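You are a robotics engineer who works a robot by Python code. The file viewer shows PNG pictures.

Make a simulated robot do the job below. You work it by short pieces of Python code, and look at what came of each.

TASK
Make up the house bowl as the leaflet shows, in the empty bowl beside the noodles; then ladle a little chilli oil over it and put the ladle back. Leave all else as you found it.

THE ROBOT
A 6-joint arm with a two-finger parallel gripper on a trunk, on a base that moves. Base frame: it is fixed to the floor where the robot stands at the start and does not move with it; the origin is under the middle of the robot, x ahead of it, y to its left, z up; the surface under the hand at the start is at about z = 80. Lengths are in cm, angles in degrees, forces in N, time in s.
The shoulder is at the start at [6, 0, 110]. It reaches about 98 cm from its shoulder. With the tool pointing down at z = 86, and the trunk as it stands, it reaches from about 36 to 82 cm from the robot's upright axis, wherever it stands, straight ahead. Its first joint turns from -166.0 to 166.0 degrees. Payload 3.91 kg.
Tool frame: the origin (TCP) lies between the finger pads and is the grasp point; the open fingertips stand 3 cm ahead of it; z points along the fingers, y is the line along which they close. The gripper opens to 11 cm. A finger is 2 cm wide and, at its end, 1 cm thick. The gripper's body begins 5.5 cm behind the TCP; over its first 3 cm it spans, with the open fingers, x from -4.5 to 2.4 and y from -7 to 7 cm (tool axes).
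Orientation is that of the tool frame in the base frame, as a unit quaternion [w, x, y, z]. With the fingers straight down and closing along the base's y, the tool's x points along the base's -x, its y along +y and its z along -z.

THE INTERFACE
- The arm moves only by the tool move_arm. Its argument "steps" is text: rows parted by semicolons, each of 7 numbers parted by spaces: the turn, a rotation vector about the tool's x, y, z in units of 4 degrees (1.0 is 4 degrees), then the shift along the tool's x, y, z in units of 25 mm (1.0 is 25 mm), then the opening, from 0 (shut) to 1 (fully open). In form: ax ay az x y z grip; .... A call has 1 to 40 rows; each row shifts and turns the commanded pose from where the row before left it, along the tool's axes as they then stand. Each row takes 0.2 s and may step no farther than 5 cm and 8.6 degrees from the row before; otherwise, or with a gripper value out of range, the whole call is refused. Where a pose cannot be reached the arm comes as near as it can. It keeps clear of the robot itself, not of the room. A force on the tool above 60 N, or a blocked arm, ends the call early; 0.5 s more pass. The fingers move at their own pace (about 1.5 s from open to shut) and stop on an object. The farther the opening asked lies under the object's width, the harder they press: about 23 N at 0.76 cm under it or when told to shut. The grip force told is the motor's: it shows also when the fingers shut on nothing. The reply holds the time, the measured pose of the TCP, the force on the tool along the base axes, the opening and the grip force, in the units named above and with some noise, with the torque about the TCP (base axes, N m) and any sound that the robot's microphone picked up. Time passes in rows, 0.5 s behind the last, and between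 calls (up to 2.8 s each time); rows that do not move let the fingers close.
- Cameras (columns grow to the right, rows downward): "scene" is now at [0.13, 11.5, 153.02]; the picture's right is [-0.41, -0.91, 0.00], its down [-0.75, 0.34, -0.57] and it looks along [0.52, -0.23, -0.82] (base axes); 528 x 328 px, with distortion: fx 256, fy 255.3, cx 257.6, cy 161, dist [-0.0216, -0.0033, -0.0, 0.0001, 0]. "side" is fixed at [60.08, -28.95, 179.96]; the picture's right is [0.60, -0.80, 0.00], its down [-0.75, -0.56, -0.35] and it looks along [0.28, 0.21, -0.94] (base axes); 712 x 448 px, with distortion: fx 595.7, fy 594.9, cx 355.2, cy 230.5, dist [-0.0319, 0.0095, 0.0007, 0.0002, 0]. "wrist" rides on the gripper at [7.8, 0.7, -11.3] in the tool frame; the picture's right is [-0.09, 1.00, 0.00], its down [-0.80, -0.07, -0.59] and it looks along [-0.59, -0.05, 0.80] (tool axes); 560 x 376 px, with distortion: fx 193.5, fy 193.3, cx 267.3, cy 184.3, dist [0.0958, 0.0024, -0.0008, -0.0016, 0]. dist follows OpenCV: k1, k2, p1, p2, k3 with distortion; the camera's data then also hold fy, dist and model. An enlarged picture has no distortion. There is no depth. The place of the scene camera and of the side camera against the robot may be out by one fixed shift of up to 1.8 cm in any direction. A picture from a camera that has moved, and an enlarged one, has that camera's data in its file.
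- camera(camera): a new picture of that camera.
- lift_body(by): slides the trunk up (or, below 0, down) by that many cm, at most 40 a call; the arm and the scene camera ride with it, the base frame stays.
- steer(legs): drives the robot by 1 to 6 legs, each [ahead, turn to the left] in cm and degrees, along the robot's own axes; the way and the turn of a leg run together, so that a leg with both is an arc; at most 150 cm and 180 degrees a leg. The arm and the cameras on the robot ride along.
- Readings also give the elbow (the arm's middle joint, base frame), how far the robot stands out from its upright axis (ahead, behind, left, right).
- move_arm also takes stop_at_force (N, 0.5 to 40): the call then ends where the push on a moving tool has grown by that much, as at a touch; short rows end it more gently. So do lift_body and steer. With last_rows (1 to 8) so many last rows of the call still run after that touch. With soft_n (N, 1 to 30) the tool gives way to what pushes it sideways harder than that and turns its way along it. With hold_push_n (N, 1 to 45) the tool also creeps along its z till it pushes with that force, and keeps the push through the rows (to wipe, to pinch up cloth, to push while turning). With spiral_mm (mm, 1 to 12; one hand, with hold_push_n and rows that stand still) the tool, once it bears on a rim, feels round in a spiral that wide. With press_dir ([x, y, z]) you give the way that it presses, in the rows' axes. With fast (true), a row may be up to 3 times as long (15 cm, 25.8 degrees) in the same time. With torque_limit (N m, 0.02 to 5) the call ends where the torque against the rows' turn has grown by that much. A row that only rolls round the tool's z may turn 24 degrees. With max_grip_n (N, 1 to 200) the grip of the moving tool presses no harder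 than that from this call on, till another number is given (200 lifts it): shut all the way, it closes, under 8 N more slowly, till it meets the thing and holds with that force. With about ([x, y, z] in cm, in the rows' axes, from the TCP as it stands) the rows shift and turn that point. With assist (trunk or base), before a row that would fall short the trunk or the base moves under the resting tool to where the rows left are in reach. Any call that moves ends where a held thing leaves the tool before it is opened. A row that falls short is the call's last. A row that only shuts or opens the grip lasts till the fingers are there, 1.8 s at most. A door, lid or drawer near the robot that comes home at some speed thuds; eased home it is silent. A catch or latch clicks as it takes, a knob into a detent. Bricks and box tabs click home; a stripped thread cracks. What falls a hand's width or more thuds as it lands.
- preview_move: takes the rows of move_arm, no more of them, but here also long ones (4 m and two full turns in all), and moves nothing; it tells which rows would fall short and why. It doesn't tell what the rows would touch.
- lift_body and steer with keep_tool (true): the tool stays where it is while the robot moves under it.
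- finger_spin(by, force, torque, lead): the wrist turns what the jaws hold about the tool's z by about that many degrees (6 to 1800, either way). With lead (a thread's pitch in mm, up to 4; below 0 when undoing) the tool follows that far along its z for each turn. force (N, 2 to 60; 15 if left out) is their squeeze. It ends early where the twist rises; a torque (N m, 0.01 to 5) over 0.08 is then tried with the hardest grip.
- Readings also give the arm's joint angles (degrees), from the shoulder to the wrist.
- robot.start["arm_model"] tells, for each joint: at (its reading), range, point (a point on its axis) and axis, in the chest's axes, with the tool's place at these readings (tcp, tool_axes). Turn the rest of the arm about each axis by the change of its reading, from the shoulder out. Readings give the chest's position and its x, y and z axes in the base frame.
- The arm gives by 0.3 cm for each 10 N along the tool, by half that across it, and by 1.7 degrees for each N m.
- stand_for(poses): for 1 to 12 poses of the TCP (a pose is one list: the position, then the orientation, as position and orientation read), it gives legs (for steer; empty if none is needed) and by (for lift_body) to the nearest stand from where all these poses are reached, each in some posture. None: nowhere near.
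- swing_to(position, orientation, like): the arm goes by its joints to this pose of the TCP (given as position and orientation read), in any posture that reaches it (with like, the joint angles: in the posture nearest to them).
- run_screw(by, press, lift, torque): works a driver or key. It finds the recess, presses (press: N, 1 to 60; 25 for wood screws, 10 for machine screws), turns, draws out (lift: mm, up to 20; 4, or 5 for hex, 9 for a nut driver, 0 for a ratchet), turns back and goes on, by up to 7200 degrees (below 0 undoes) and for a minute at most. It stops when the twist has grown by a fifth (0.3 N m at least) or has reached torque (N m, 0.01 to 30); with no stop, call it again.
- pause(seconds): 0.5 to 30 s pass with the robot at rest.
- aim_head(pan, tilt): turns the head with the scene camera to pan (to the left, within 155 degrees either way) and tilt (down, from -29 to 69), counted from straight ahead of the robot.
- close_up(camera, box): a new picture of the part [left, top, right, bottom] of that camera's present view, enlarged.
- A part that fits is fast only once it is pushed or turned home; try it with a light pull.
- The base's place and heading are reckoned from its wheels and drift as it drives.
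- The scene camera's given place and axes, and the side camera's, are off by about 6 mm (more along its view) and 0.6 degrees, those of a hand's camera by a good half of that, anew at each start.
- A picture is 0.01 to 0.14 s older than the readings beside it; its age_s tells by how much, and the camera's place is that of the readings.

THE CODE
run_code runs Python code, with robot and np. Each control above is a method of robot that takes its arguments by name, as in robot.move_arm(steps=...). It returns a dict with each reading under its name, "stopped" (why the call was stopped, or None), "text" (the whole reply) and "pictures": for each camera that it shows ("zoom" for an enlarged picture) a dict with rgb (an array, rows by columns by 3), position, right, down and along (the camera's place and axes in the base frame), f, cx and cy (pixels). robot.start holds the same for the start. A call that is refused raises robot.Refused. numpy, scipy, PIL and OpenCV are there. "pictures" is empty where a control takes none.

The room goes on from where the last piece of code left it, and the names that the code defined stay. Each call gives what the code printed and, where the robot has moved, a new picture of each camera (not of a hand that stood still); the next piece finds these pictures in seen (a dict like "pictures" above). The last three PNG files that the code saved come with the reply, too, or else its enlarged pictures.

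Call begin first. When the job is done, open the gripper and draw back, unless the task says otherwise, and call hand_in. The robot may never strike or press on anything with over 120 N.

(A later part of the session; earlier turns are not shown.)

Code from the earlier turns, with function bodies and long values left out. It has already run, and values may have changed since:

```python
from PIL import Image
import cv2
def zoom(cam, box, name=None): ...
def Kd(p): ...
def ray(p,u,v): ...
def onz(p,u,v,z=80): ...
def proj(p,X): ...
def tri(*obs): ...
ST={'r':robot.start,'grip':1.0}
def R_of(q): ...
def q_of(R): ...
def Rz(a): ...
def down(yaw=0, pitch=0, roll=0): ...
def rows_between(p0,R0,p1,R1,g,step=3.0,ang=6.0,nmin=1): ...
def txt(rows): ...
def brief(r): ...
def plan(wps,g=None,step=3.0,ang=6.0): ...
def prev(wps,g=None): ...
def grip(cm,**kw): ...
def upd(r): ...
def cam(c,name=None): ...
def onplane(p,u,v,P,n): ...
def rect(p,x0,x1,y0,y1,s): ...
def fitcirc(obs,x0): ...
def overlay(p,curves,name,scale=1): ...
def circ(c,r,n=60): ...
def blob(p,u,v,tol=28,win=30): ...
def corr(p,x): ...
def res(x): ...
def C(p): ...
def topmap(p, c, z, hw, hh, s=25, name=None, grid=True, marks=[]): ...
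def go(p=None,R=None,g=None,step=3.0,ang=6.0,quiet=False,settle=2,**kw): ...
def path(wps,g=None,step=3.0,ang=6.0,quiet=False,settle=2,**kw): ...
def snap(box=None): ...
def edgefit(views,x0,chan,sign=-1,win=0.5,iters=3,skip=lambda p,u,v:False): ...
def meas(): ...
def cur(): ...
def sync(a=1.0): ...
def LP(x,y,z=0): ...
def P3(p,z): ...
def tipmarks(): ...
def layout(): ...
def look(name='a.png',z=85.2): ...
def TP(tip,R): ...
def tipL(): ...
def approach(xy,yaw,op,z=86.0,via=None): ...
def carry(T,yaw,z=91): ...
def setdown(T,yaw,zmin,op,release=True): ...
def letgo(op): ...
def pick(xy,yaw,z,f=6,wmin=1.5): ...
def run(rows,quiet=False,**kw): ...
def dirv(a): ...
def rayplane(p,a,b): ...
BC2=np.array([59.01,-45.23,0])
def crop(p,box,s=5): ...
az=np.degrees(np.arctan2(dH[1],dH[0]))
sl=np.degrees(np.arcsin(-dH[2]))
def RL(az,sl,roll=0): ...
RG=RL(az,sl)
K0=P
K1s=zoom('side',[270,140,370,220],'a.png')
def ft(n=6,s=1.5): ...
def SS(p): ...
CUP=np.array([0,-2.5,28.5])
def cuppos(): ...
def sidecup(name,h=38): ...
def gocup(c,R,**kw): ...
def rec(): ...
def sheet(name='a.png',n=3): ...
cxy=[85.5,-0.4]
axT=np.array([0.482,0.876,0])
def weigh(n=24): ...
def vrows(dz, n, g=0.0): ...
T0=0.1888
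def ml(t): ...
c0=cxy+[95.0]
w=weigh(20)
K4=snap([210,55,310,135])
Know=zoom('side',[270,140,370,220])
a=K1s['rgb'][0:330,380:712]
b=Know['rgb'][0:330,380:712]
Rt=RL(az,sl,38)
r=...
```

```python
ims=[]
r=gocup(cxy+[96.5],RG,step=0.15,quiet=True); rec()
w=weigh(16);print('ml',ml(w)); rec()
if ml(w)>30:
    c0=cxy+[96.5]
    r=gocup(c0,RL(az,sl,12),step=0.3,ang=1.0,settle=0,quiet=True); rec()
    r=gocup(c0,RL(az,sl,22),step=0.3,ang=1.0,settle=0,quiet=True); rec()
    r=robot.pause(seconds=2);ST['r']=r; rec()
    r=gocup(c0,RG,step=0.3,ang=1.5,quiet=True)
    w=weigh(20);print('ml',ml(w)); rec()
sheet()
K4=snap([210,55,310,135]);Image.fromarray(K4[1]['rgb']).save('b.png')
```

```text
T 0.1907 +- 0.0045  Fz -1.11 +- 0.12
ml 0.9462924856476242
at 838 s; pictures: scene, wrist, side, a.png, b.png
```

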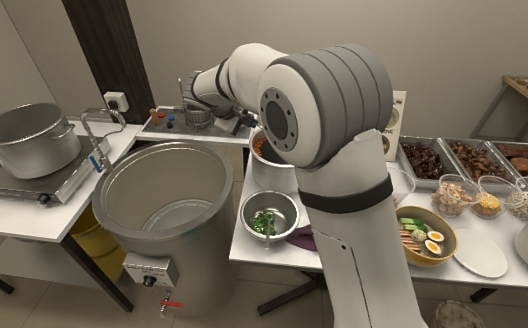

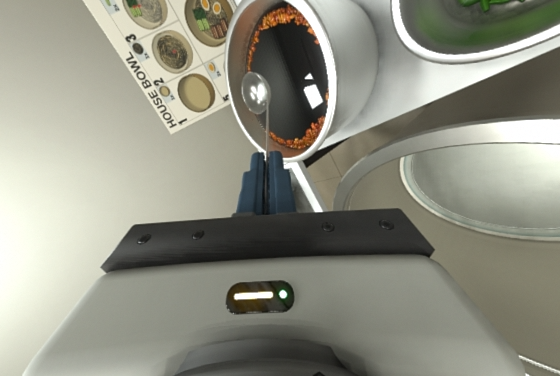

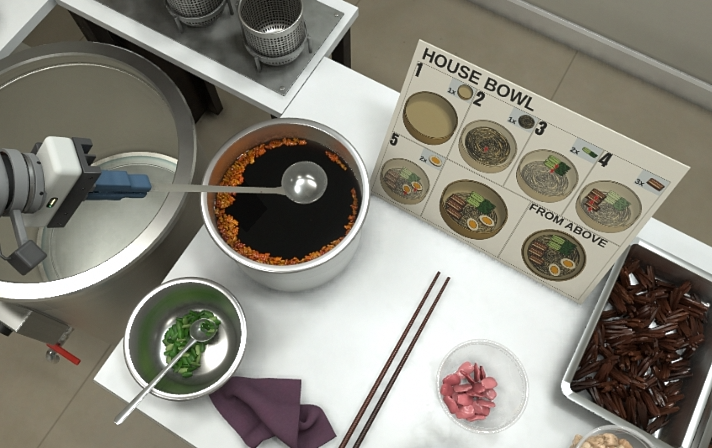

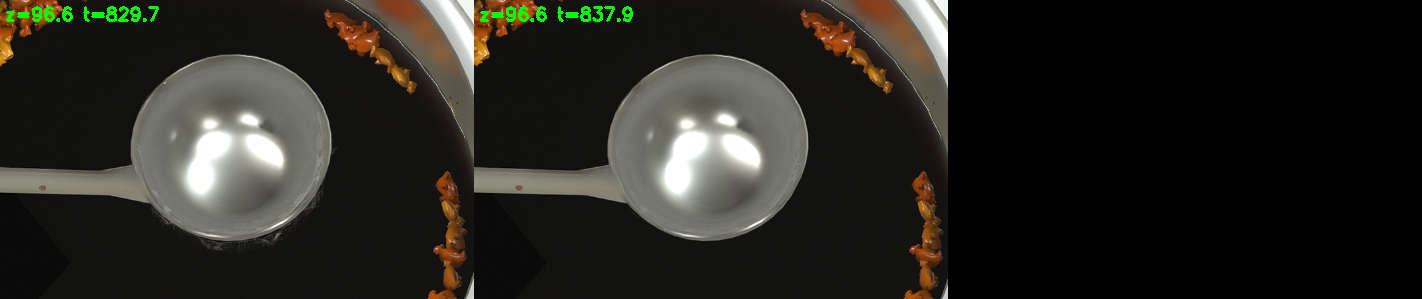

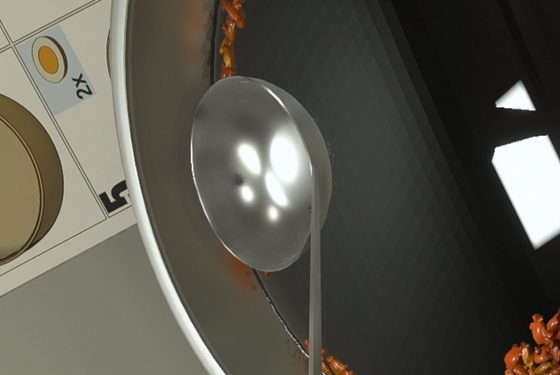

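```python
def wall_line(p=None):
    if p is None: p=zoom('side',[270,140,370,220])
    g=cv2.cvtColor(p['rgb'],cv2.COLOR_RGB2GRAY).astype(float)
    out=[]
    for u in (385,400,470,500):
        col=g[:,u-1:u+2].mean(1); v0={385:5,400:10,470:60,500:85}[u]
        k=v0+np.argmax(col[v0:]<35); out.append(int(k))
    return out,p
print(wall_line(K1s)[0],wall_line(Know)[0]); o,K5=wall_line();print(o)
ims=[]
Rt=RL(az,sl,55)
r=gocup(cxy+[96.0],Rt,step=0.4,ang=4,quiet=True,settle=0)
r=gocup(cxy+[93.1],Rt,step=0.3,quiet=True,settle=2); rec()
r=gocup(cxy+[93.5],RG,step=0.3,ang=4,quiet=True,settle=0); rec()
z=94.4
while z<96.7:
    r=gocup(cxy+[z],RG,step=0.5,quiet=True,settle=0); rec(); print(round(cuppos()[2],2),np.round(np.array(r['torque'])@axT,3)); z+=0.25
sheet(n=4)
print(wall_line()[0])
```

```text
[56, 75, 125, 152] [47, 54, 94, 132]
[36, 54, 100, 135]
94.35 0.237
94.61 0.216
94.85 0.233
95.05 0.17
95.34 0.237
95.52 0.216
95.77 0.197
96.13 0.227
96.41 0.216
96.49 0.2
[46, 51, 100, 134]
at 854 s; pictures: scene, wrist, side, a.png
```

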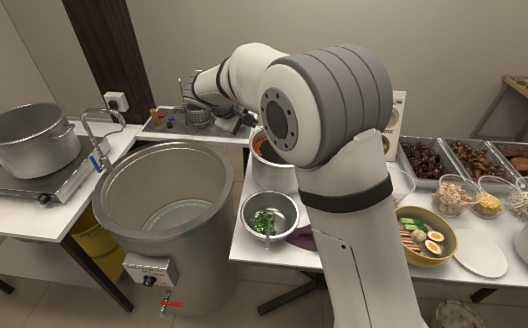

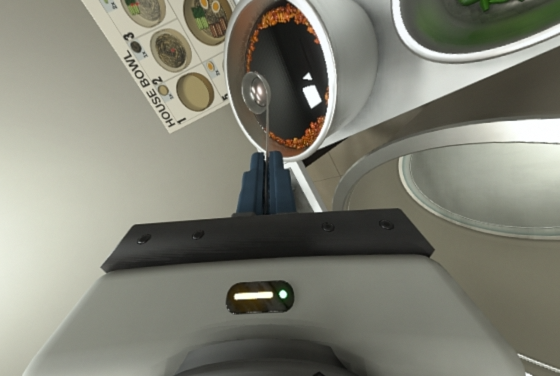

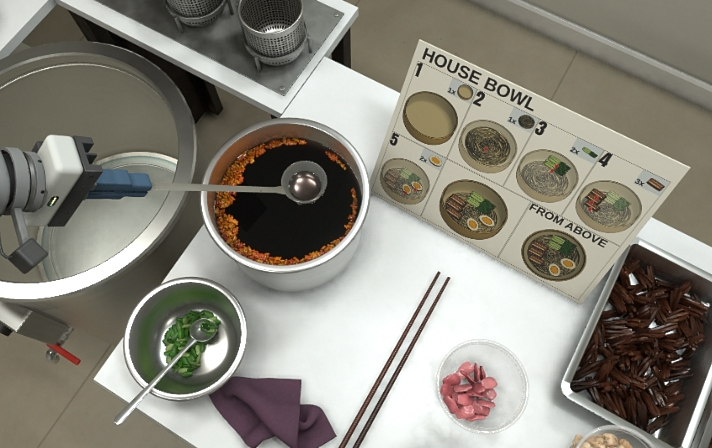

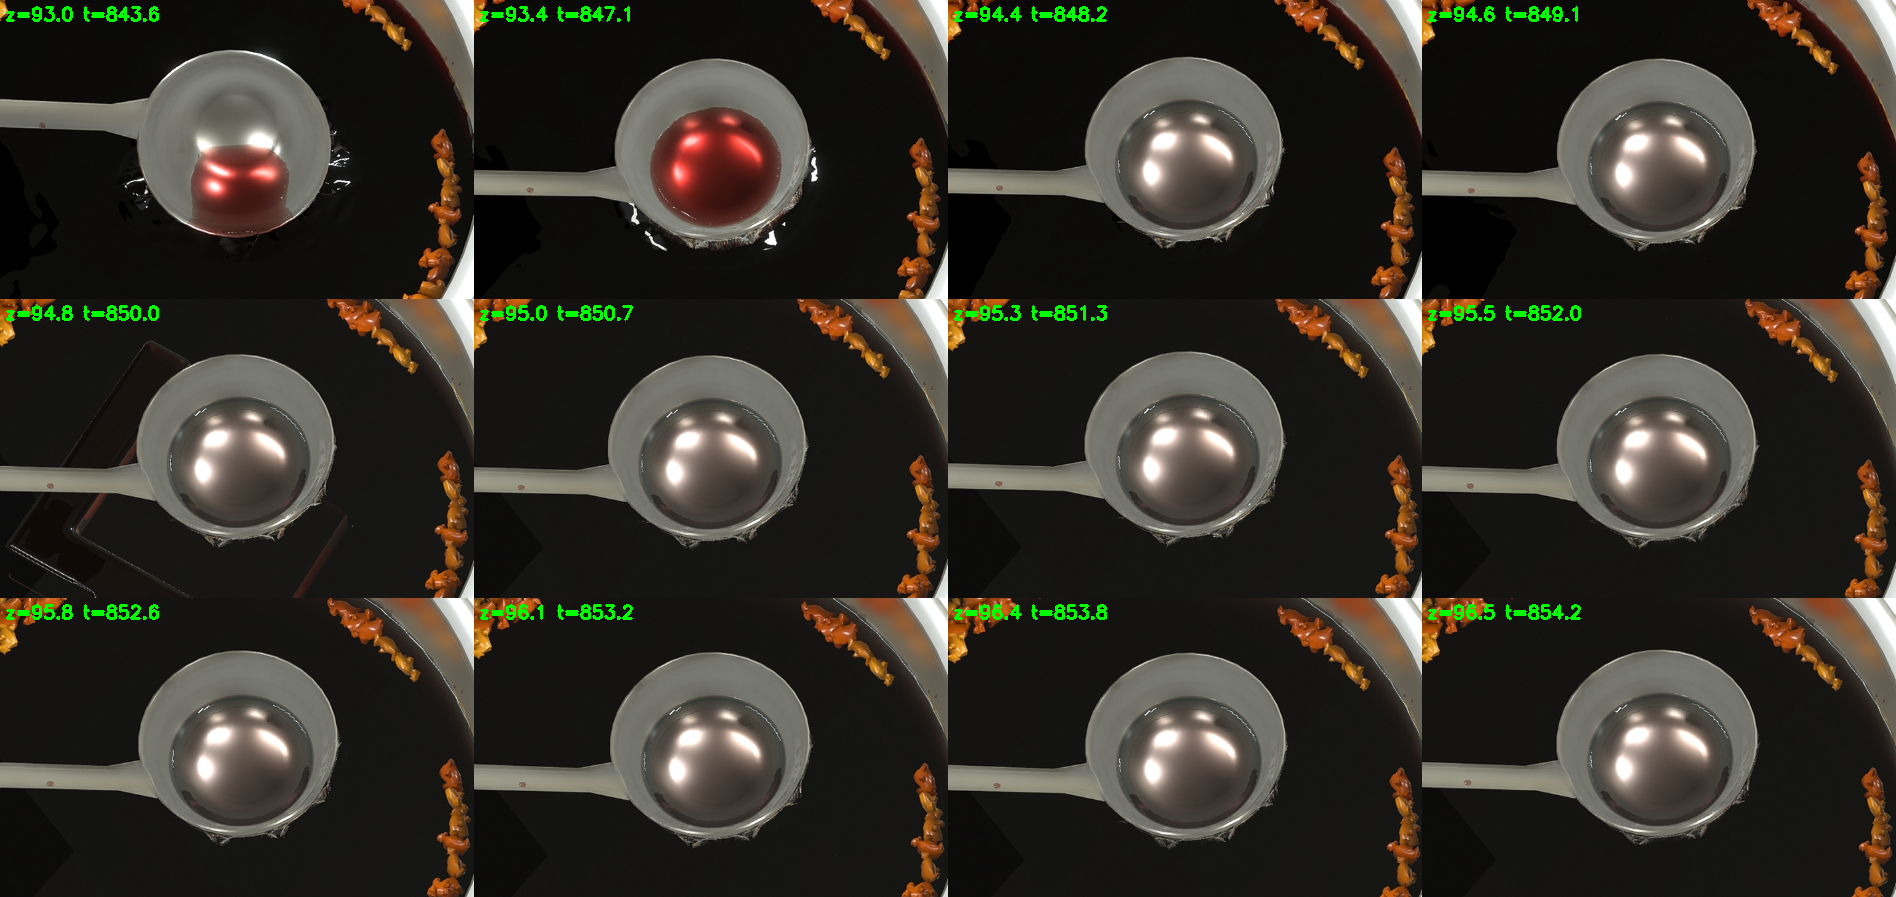

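```python
ims=[];rec()
w=weigh(16);print('ml',ml(w)); rec()
for z in (97.0,97.5,99,102):
    r=gocup(cxy+[z],RG,step=0.5,quiet=True,settle=0); rec()
w=weigh(16);print('ml',ml(w))
sheet()
K4=snap([210,55,310,135]);Image.fromarray(K4[1]['rgb']).save('b.png')
```

```text
T 0.2023 +- 0.0036  Fz -1.39 +- 0.16
ml 6.880800995253019
T 0.2063 +- 0.0039  Fz -1.04 +- 0.15
ml 8.911197106187434
at 875 s; pictures: scene, wrist, side, a.png, b.png
```

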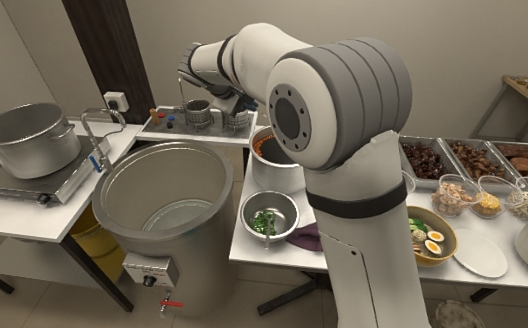

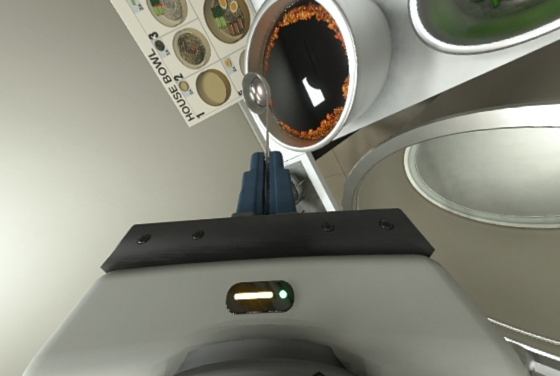

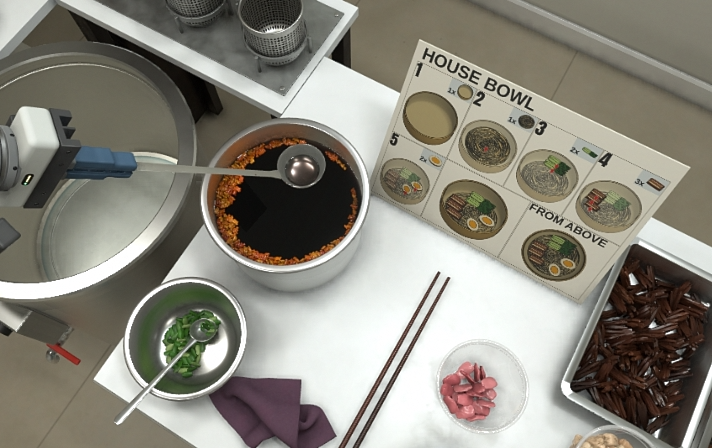

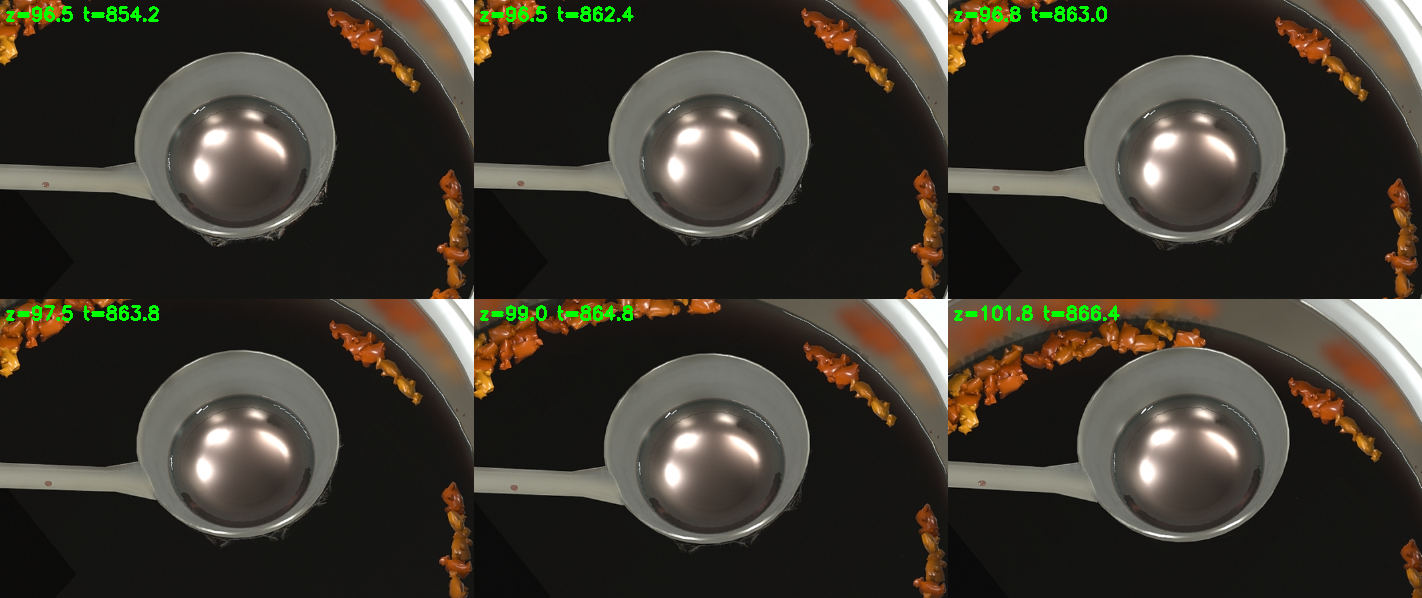

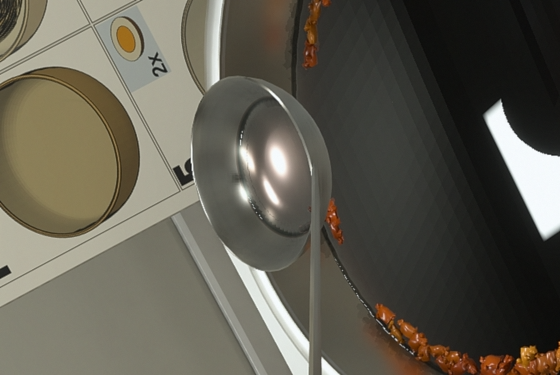

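```python
def scoop(zd):
    global ims
    ims=[]
    Rt=RL(az,sl,55)
    r=gocup(cxy+[95.5],RG,step=0.6,quiet=True,settle=0)
    r=gocup(cxy+[93.6],RL(az,sl,25),step=0.3,ang=4,quiet=True,settle=0)
    r=gocup(cxy+[zd+0.3],Rt,step=0.3,ang=4,quiet=True,settle=0)
    r=gocup(cxy+[zd],Rt,step=0.3,quiet=True,settle=4); rec()
    r=gocup(cxy+[zd+0.35],RG,step=0.3,ang=4,quiet=True,settle=0); rec()
    r=gocup(cxy+[94.1],RG,step=0.5,quiet=True,settle=0); rec()
    z=94.4;i=0
    while z<96.7:
        r=gocup(cxy+[z],RG,step=0.5,quiet=True,settle=0); z+=0.25;i+=1
        if i%3==1: rec()
    w=weigh(16);print('ml',ml(w))
    for z in (97.0,97.5,99,102):
        r=gocup(cxy+[z],RG,step=0.5,quiet=True,settle=0)
    rec()
    w=weigh(16);print('ml',ml(w))
    sheet(n=4)
scoop(92.55)
K4=snap([210,55,310,135]);Image.fromarray(K4[1]['rgb']).save('b.png')
```

```text
T 0.1909 +- 0.0048  Fz -1.19 +- 0.16
ml 1.044777219387274
T 0.1841 +- 0.0053  Fz -1.06 +- 0.10
ml -2.384606825909203
at 914 s; pictures: scene, wrist, side, a.png, b.png
```

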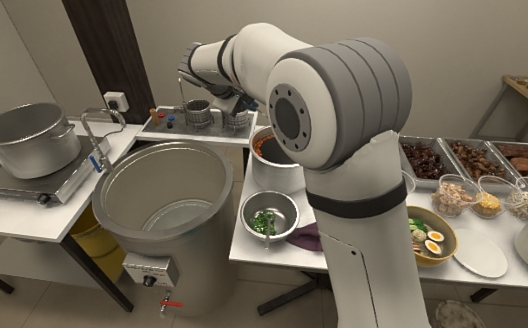

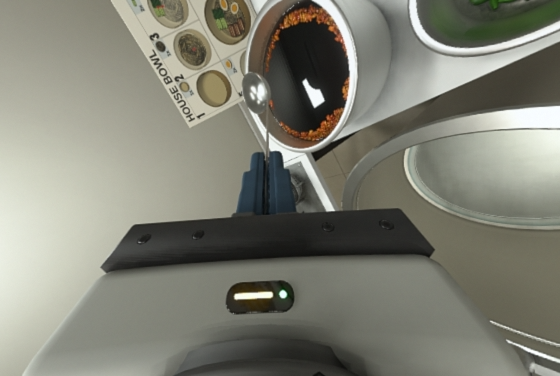

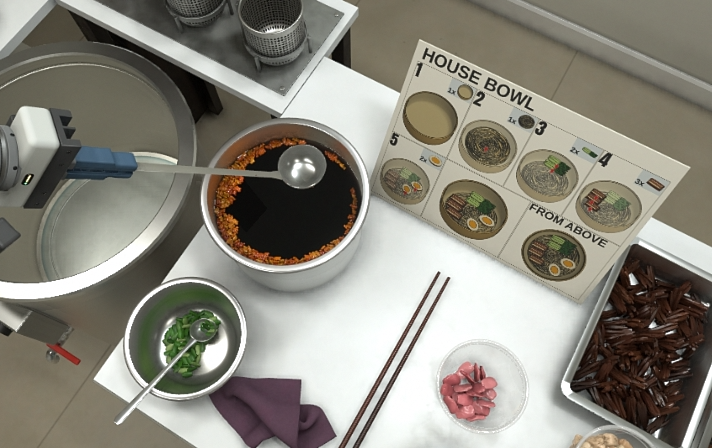

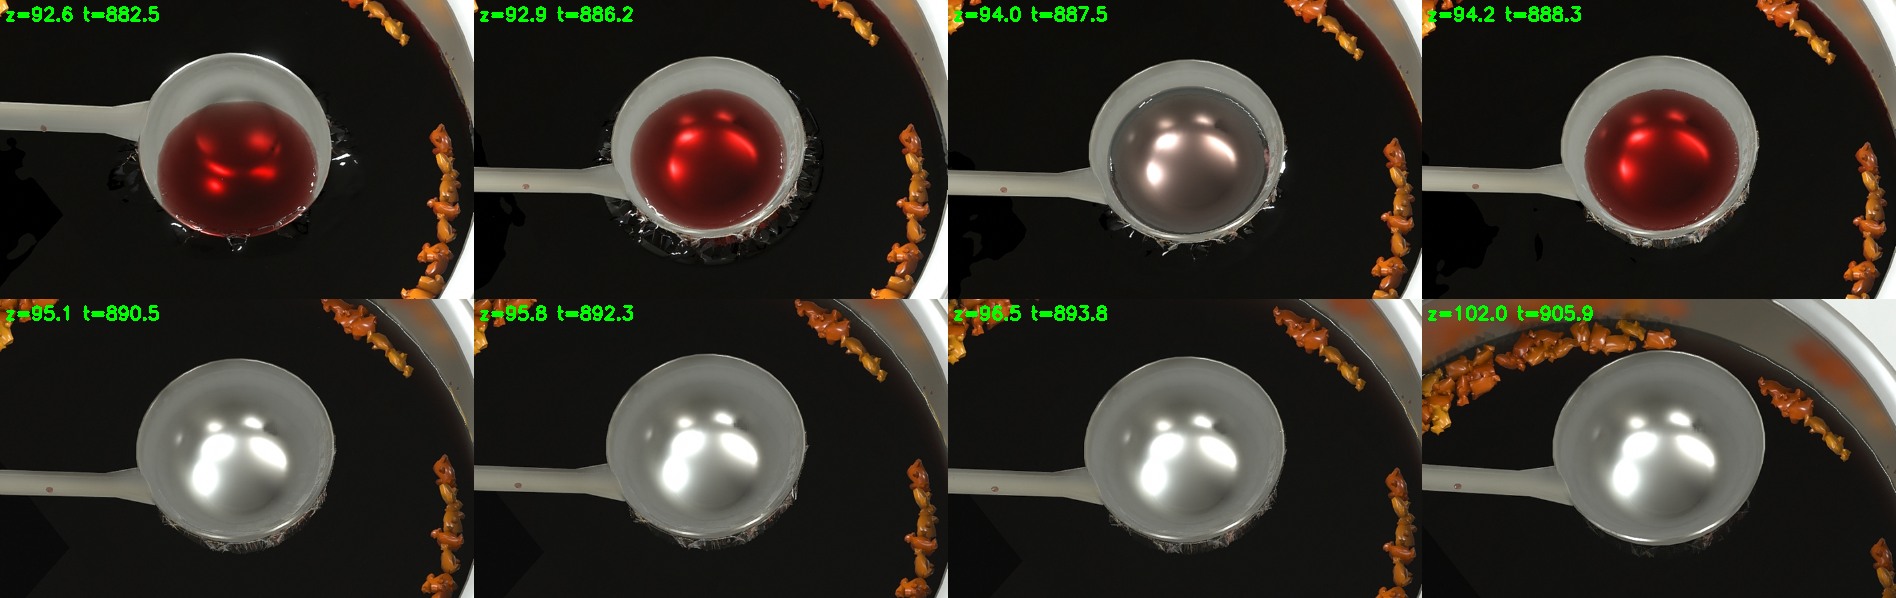

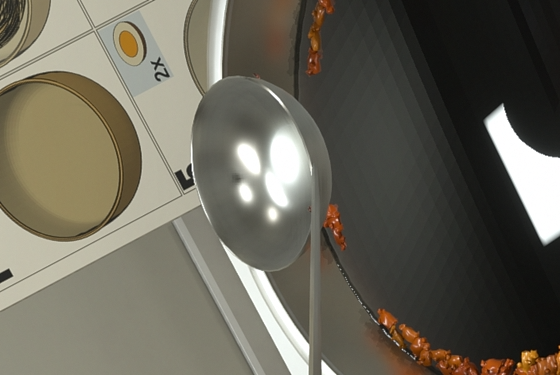

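```python
def scoop(zd):
    global ims
    ims=[]
    Rt=RL(az,sl,55)
    r=gocup(cxy+[96.5],RG,step=0.8,quiet=True,settle=0)
    r=gocup(cxy+[96.0],Rt,step=0.4,ang=4,quiet=True,settle=0)
    r=gocup(cxy+[zd],Rt,step=0.3,quiet=True,settle=2); rec()
    r=gocup(cxy+[zd+0.4],RG,step=0.3,ang=4,quiet=True,settle=0); rec()
    z=94.4
    while z<96.7:
        r=gocup(cxy+[z],RG,step=0.5,quiet=True,settle=0); z+=0.25; rec()
    w=weigh(16);print('ml',ml(w))
    for z in (97.0,97.5,99,102):
        r=gocup(cxy+[z],RG,step=0.5,quiet=True,settle=0)
    w=weigh(16);print('ml',ml(w))
    sheet(n=4)
scoop(93.0)
K4=snap([210,55,310,135]);Image.fromarray(K4[1]['rgb']).save('b.png')
```

```text
T 0.1775 +- 0.0046  Fz -1.02 +- 0.17
ml -5.7462578030935125
T 0.1856 +- 0.0055  Fz -1.20 +- 0.13
ml -1.6329164065448392
at 953 s; pictures: scene, wrist, side, a.png, b.png
```

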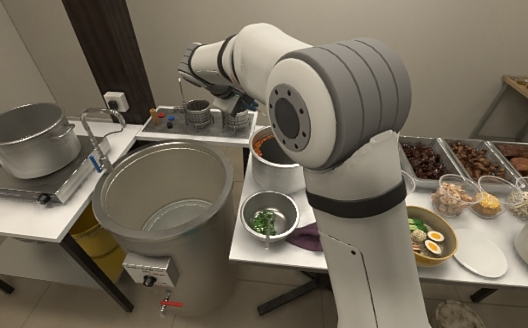

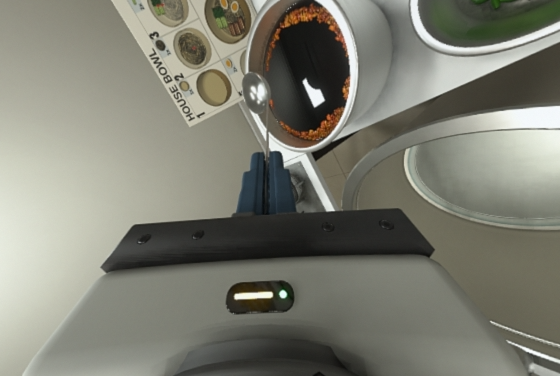

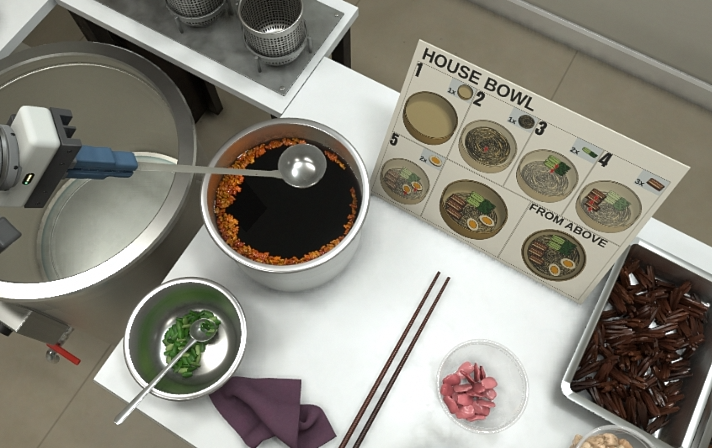

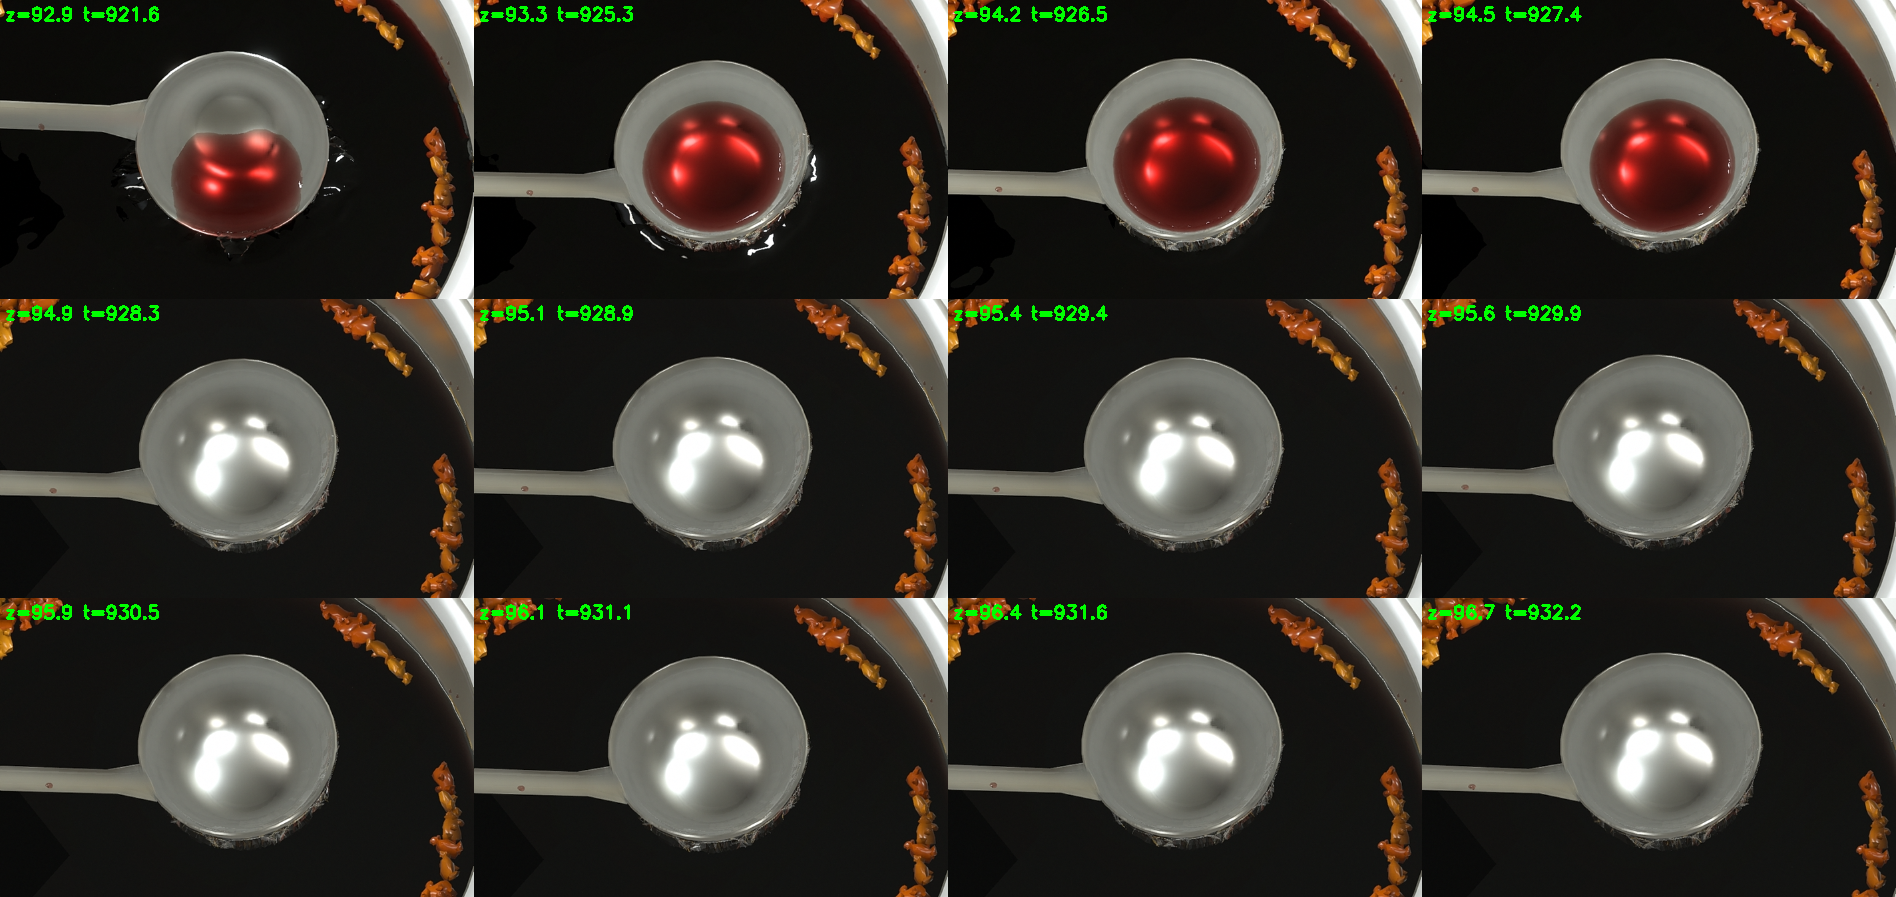

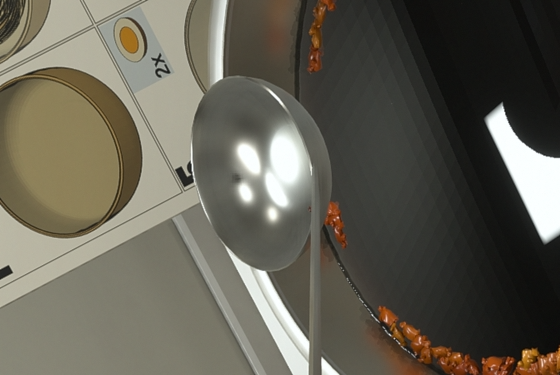

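```python
import time,datetime
def state(keep=False):
    z=sidecup(None,34)
    c=cuppos()+[0,0,-2.0]
    u,v=proj(SS(z),c);u=int(u);v=int(v)
    pa=z['rgb'][v+15:v+40,u-10:u+25].reshape(-1,3).astype(float);m=np.median(pa,0)
    s='RED' if m[0]>1.6*m[1] else ('pink' if m[0]>1.1*m[1] else 'empty')
    if keep:
        im=np.ascontiguousarray(cv2.resize(z['rgb'],(474,299)))
        cv2.putText(im,'z=%.2f t=%.1f %s'%(cuppos()[2],ST['r']['time_s'],s),(5,20),0,0.6,(0,255,0),2);ims.append(im)
    return s,m
def wait(s): ST['r']=robot.pause(seconds=s)
t0=time.time()
ims=[]
Rt=RL(az,sl,55);zd=92.75
r=gocup(cxy+[96.5],RG,step=0.8,quiet=True,settle=0)
r=gocup(cxy+[96.0],Rt,step=0.4,ang=4,quiet=True,settle=0)
r=gocup(cxy+[zd],Rt,step=0.3,quiet=True,settle=2)
r=gocup(cxy+[zd+0.5],RG,step=0.3,ang=4,quiet=True,settle=0); print(state(True))
for i in range(4): wait(6); print(state(i==3))
z=93.5;i=0
while z<96.6:
    r=gocup(cxy+[z],RG,step=0.5,quiet=True,settle=0); s1=state(i%2==0); wait(2.5); s2=state(); z+=0.2;i+=1
    print('%.2f'%cuppos()[2],s1[0],s2[0],s2[1])
    if s2[0]=='empty': state(True);break
sheet(n=4);print(time.time()-t0)
```

```text
('RED', array([50., 16., 13.]))
('pink', array([63., 53., 47.]))
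('pink', array([63., 53., 47.]))
('pink', array([63., 53., 47.]))
('pink', array([63., 53., 47.]))
93.46 pink pink [65. 55. 49.]
93.65 pink pink [66. 55. 49.]
93.90 pink pink [64. 55. 48.]
93.90 pink pink [64. 54. 48.]
94.12 RED pink [62. 52. 46.]
94.36 pink pink [63. 53. 47.]
94.51 pink pink [62. 52. 46.]
94.68 pink pink [62. 52. 46.]
95.06 pink pink [62. 52. 46.]
95.16 pink pink [61. 51. 45.]
95.32 pink pink [62. 53. 46.]
95.54 pink pink [62. 53. 46.]
95.88 empty empty [107. 107.  98.]
2415.2672879695892
at 1032 s; pictures: scene, wrist, side, a.png
```

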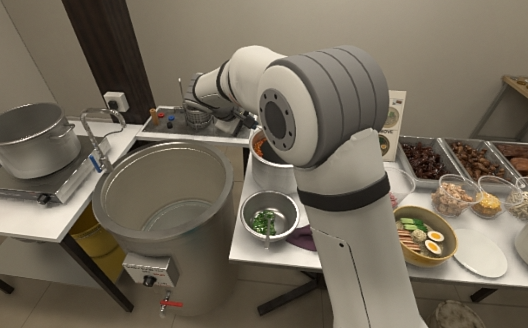

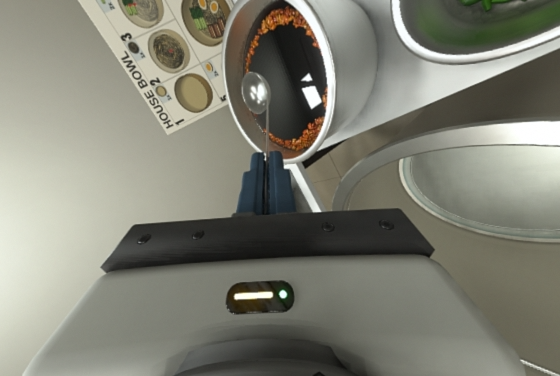

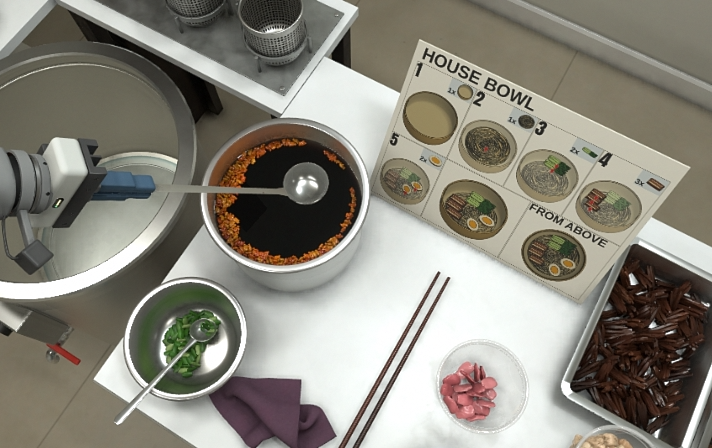

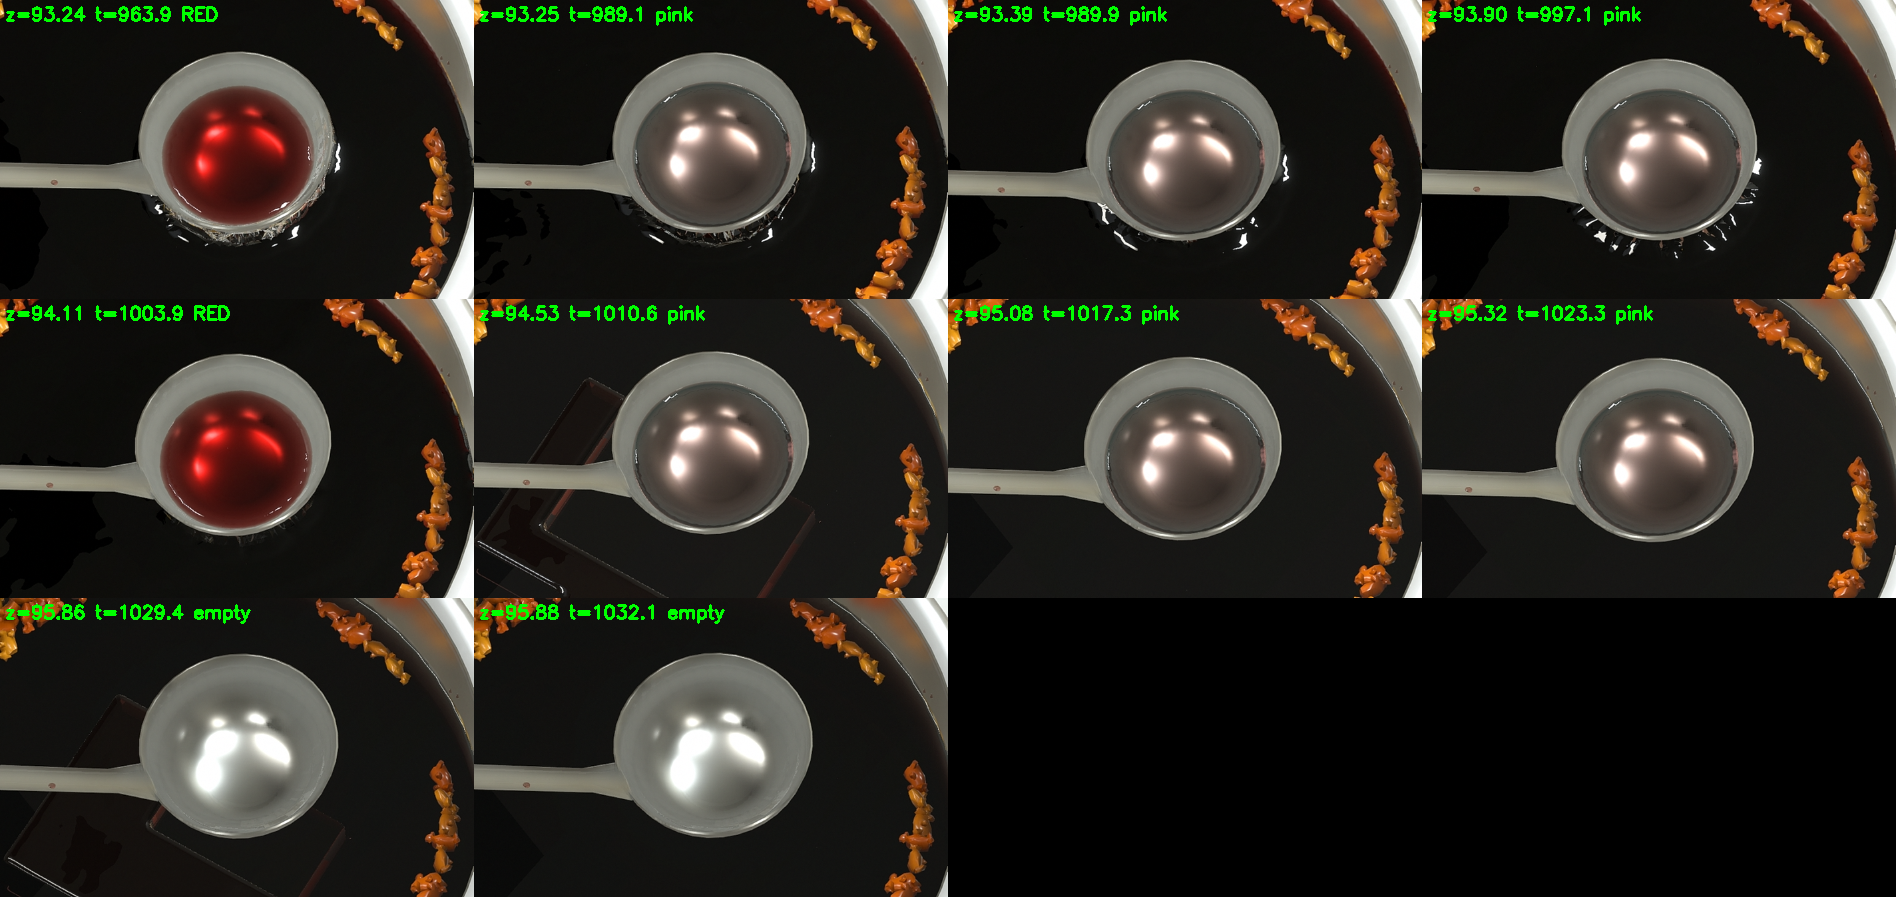

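```python
def small_scoop(zd):
    global ims
    t0=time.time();ims=[]
    Rt=RL(az,sl,55)
    r=gocup(cxy+[96.0],RG,step=0.8,quiet=True,settle=0)
    r=gocup(cxy+[96.0],Rt,step=0.4,ang=5,quiet=True,settle=1)
    r=gocup(cxy+[zd],Rt,step=0.3,quiet=True,settle=2); print('dip z %.2f'%cuppos()[2],state(True)[0])
    r=gocup(cxy+[zd+0.4],RG,step=0.3,ang=4,quiet=True,settle=0); print(state(True)[0])
    z=94.3
    while z<96.7:
        r=gocup(cxy+[z],RG,step=0.5,quiet=True,settle=0); s=state(True)[0]; z+=0.25
        if s=='RED': wait(1.5); s+='->'+state()[0]
        print('%.2f'%cuppos()[2],s,end='; ')
        if 'empty' in s: break
    else:
        for z in (97.0,97.5,99,102):
            r=gocup(cxy+[z],RG,step=0.5,quiet=True,settle=0)
        print(state()[0])
    sheet(n=4);print('wall',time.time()-t0,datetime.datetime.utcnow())
small_scoop(93.15)
```

```text
dip z 93.15 RED
RED
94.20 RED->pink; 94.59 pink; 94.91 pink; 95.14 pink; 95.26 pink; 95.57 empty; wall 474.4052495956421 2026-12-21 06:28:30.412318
at 1048 s; pictures: scene, wrist, side, a.png
```

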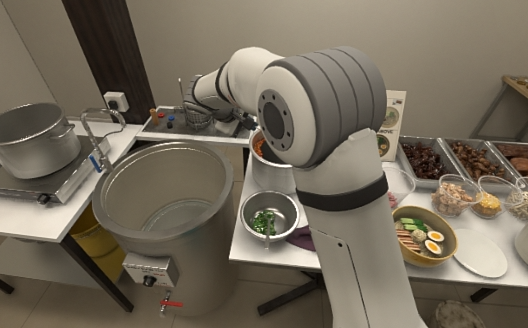

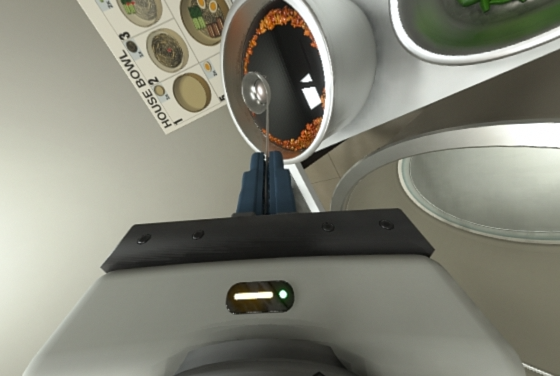

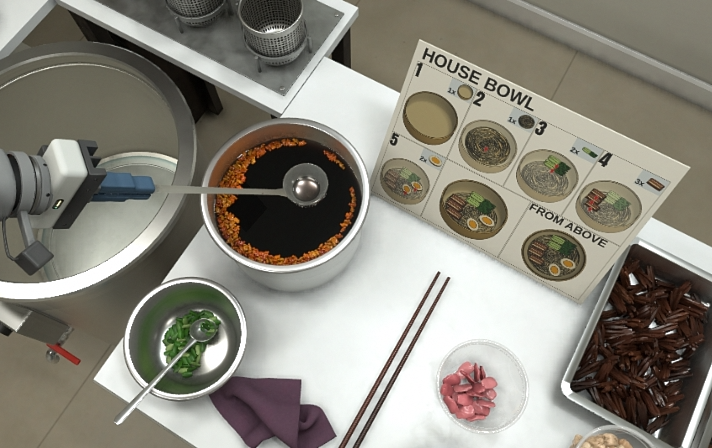

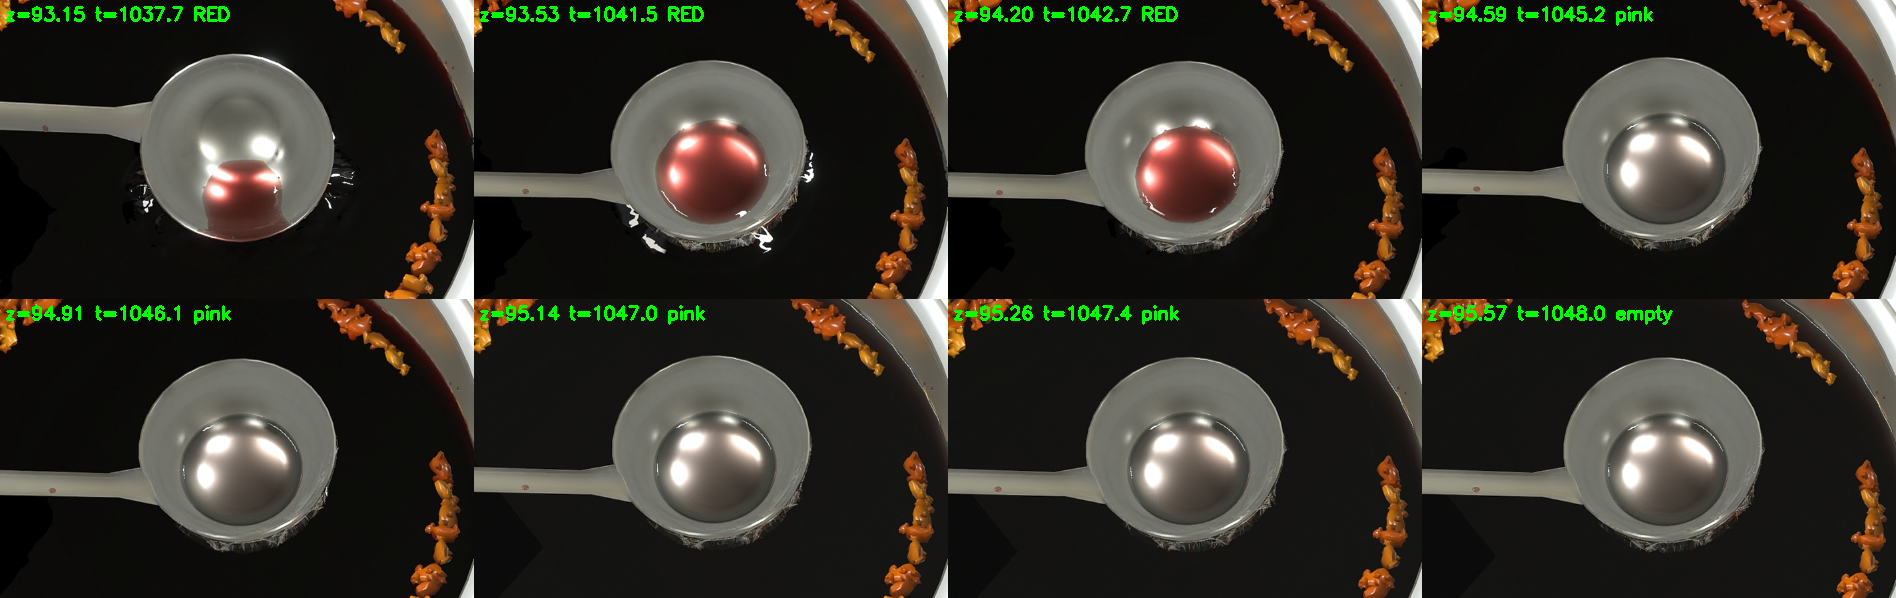

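```python
def zrows(dzs):
    p,R=cur();return [[0,0,0,*(R.inv().apply([0,0,d])/2.5),0.0] for d in dzs]
t0=time.time();ims=[]
cxy=[84.0,0.5];zd=92.6;Rt=RL(az,sl,55)
r=gocup(cxy+[95.6],RG,step=0.5,quiet=True,settle=0)
r=gocup(cxy+[95.0],Rt,step=0.4,ang=5,quiet=True,settle=0)
r=gocup(cxy+[zd],Rt,step=0.3,quiet=True,settle=2); print('dip z %.2f'%cuppos()[2],state(True)[0])
r=gocup(cxy+[zd+0.5],RG,step=0.3,ang=5,quiet=True,settle=0); print(state(True)[0])
r=run(zrows([2.5,4.8,4.0,2.0,0.7])); state(True)
wait(1.0); state(True)
w=weigh(10);print('ml',ml(w)); state(True)
sheet(n=3); print('wall', time.time()-t0)
```

```text
dip z 92.51 RED
RED
t 1059.5 pos [ 65.19  11.13 125.72] q [0.19, -0.469, 0.798, -0.329] F [ 0.3 -0.7 -1.7] T [ 0.11  0.16 -0.02] open 0.27 gf 22.7 J [-42.2, 25.1, 0.0, 77.3, -46.0, 69.6, -3.0] 
T 0.2077 +- 0.0069  Fz -1.14 +- 0.17
ml 9.608816704651579
wall 430.423371553421
at 1066 s; pictures: scene, wrist, side, a.png
```

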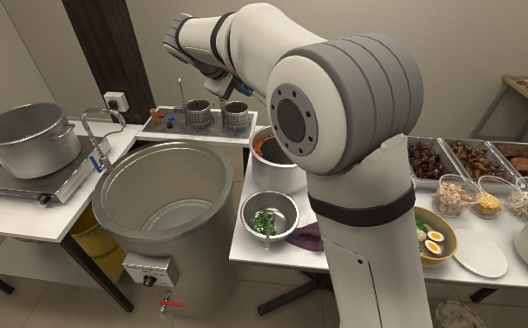

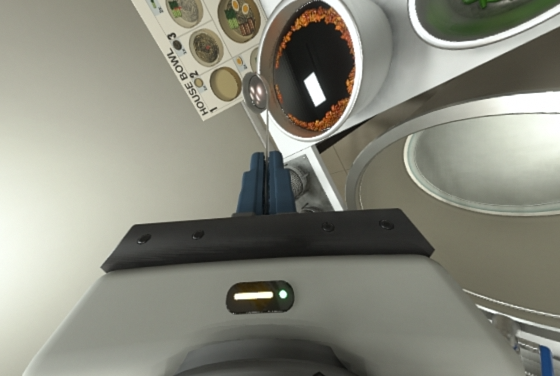

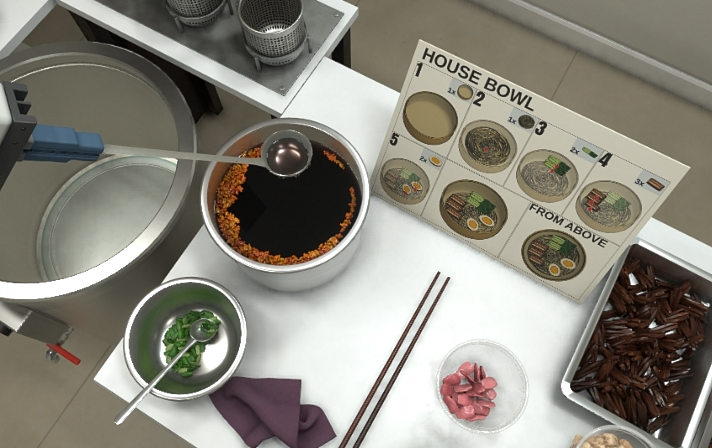

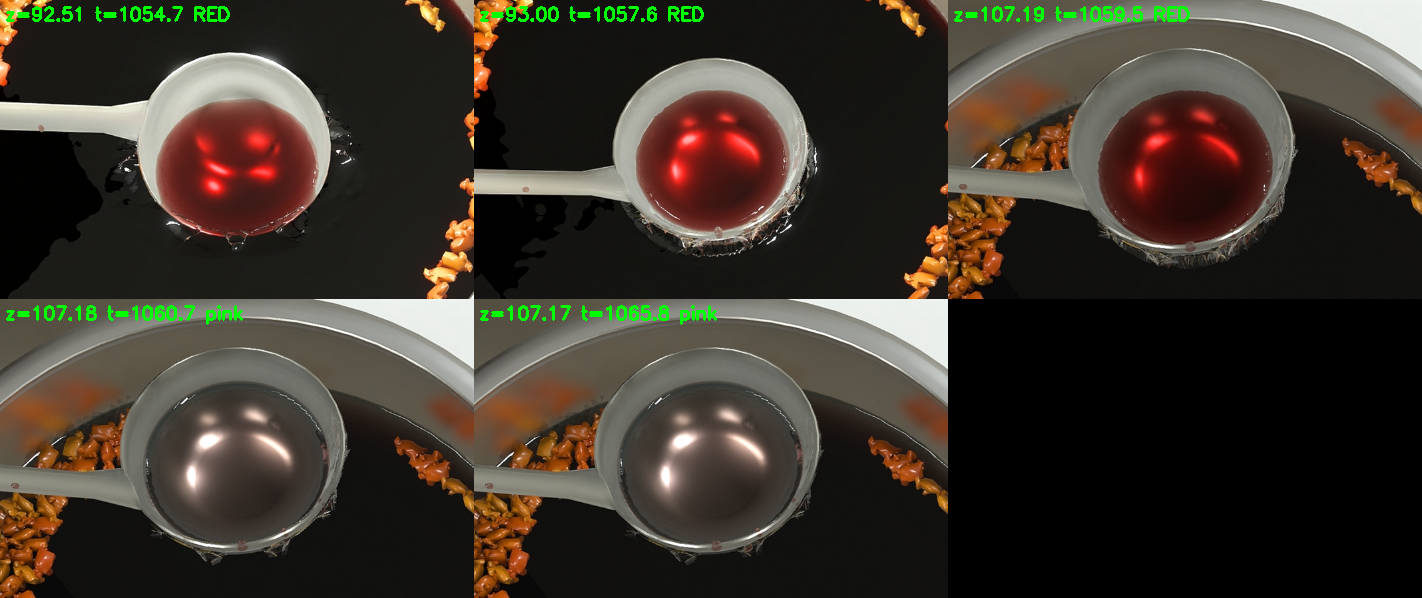

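```python
t0=time.time()
w=weigh(40);print('ml',ml(w))
def cup_rows(a,b,n,smooth=True):
    # a,b = [x,y,z,az,slope,roll] of the cup
    a=np.array(a,float);b=np.array(b,float)
    s=(1-np.cos(np.linspace(0,np.pi,n+1)))/2 if smooth else np.linspace(0,1,n+1)
    p,R=cur();rows=[]
    for k in s[1:]:
        q=a+(b-a)*k;R1=RL(*q[3:]);p1=q[:3]-R1.apply(CUP)
        rows+=rows_between(p,R,p1,R1,0.0,step=4.9,ang=8.4);p,R=p1,R1
    return rows
def cw(q): R=RL(*q[3:]);return (np.array(q[:3])-R.apply(CUP),R)
BX,BY=BC2[:2]
for azb in (-70,):
    for ro in (125,-125):
        print(azb,ro,end=': ')
        prev([cw([72,-22,107,-50,sl,0]),cw([BX,BY,104,azb,sl,0]),cw([BX,BY,94,azb,sl,0]),cw([BX,BY,94,azb,sl,ro/2]),cw([BX,BY,94,azb,40,ro])])
print('wall',time.time()-t0)
K4=snap([210,55,310,135]);Image.fromarray(K4[1]['rgb']).save('b.png')
sidecup('a.png');
```

```text
T 0.2116 +- 0.0028  Fz -1.27 +- 0.07
ml 11.583335256354664
-70 125: every row is in reach
-70 -125: every row is in reach
wall 47.686020374298096
at 1086 s; pictures: scene, wrist, side, b.png, a.png
```

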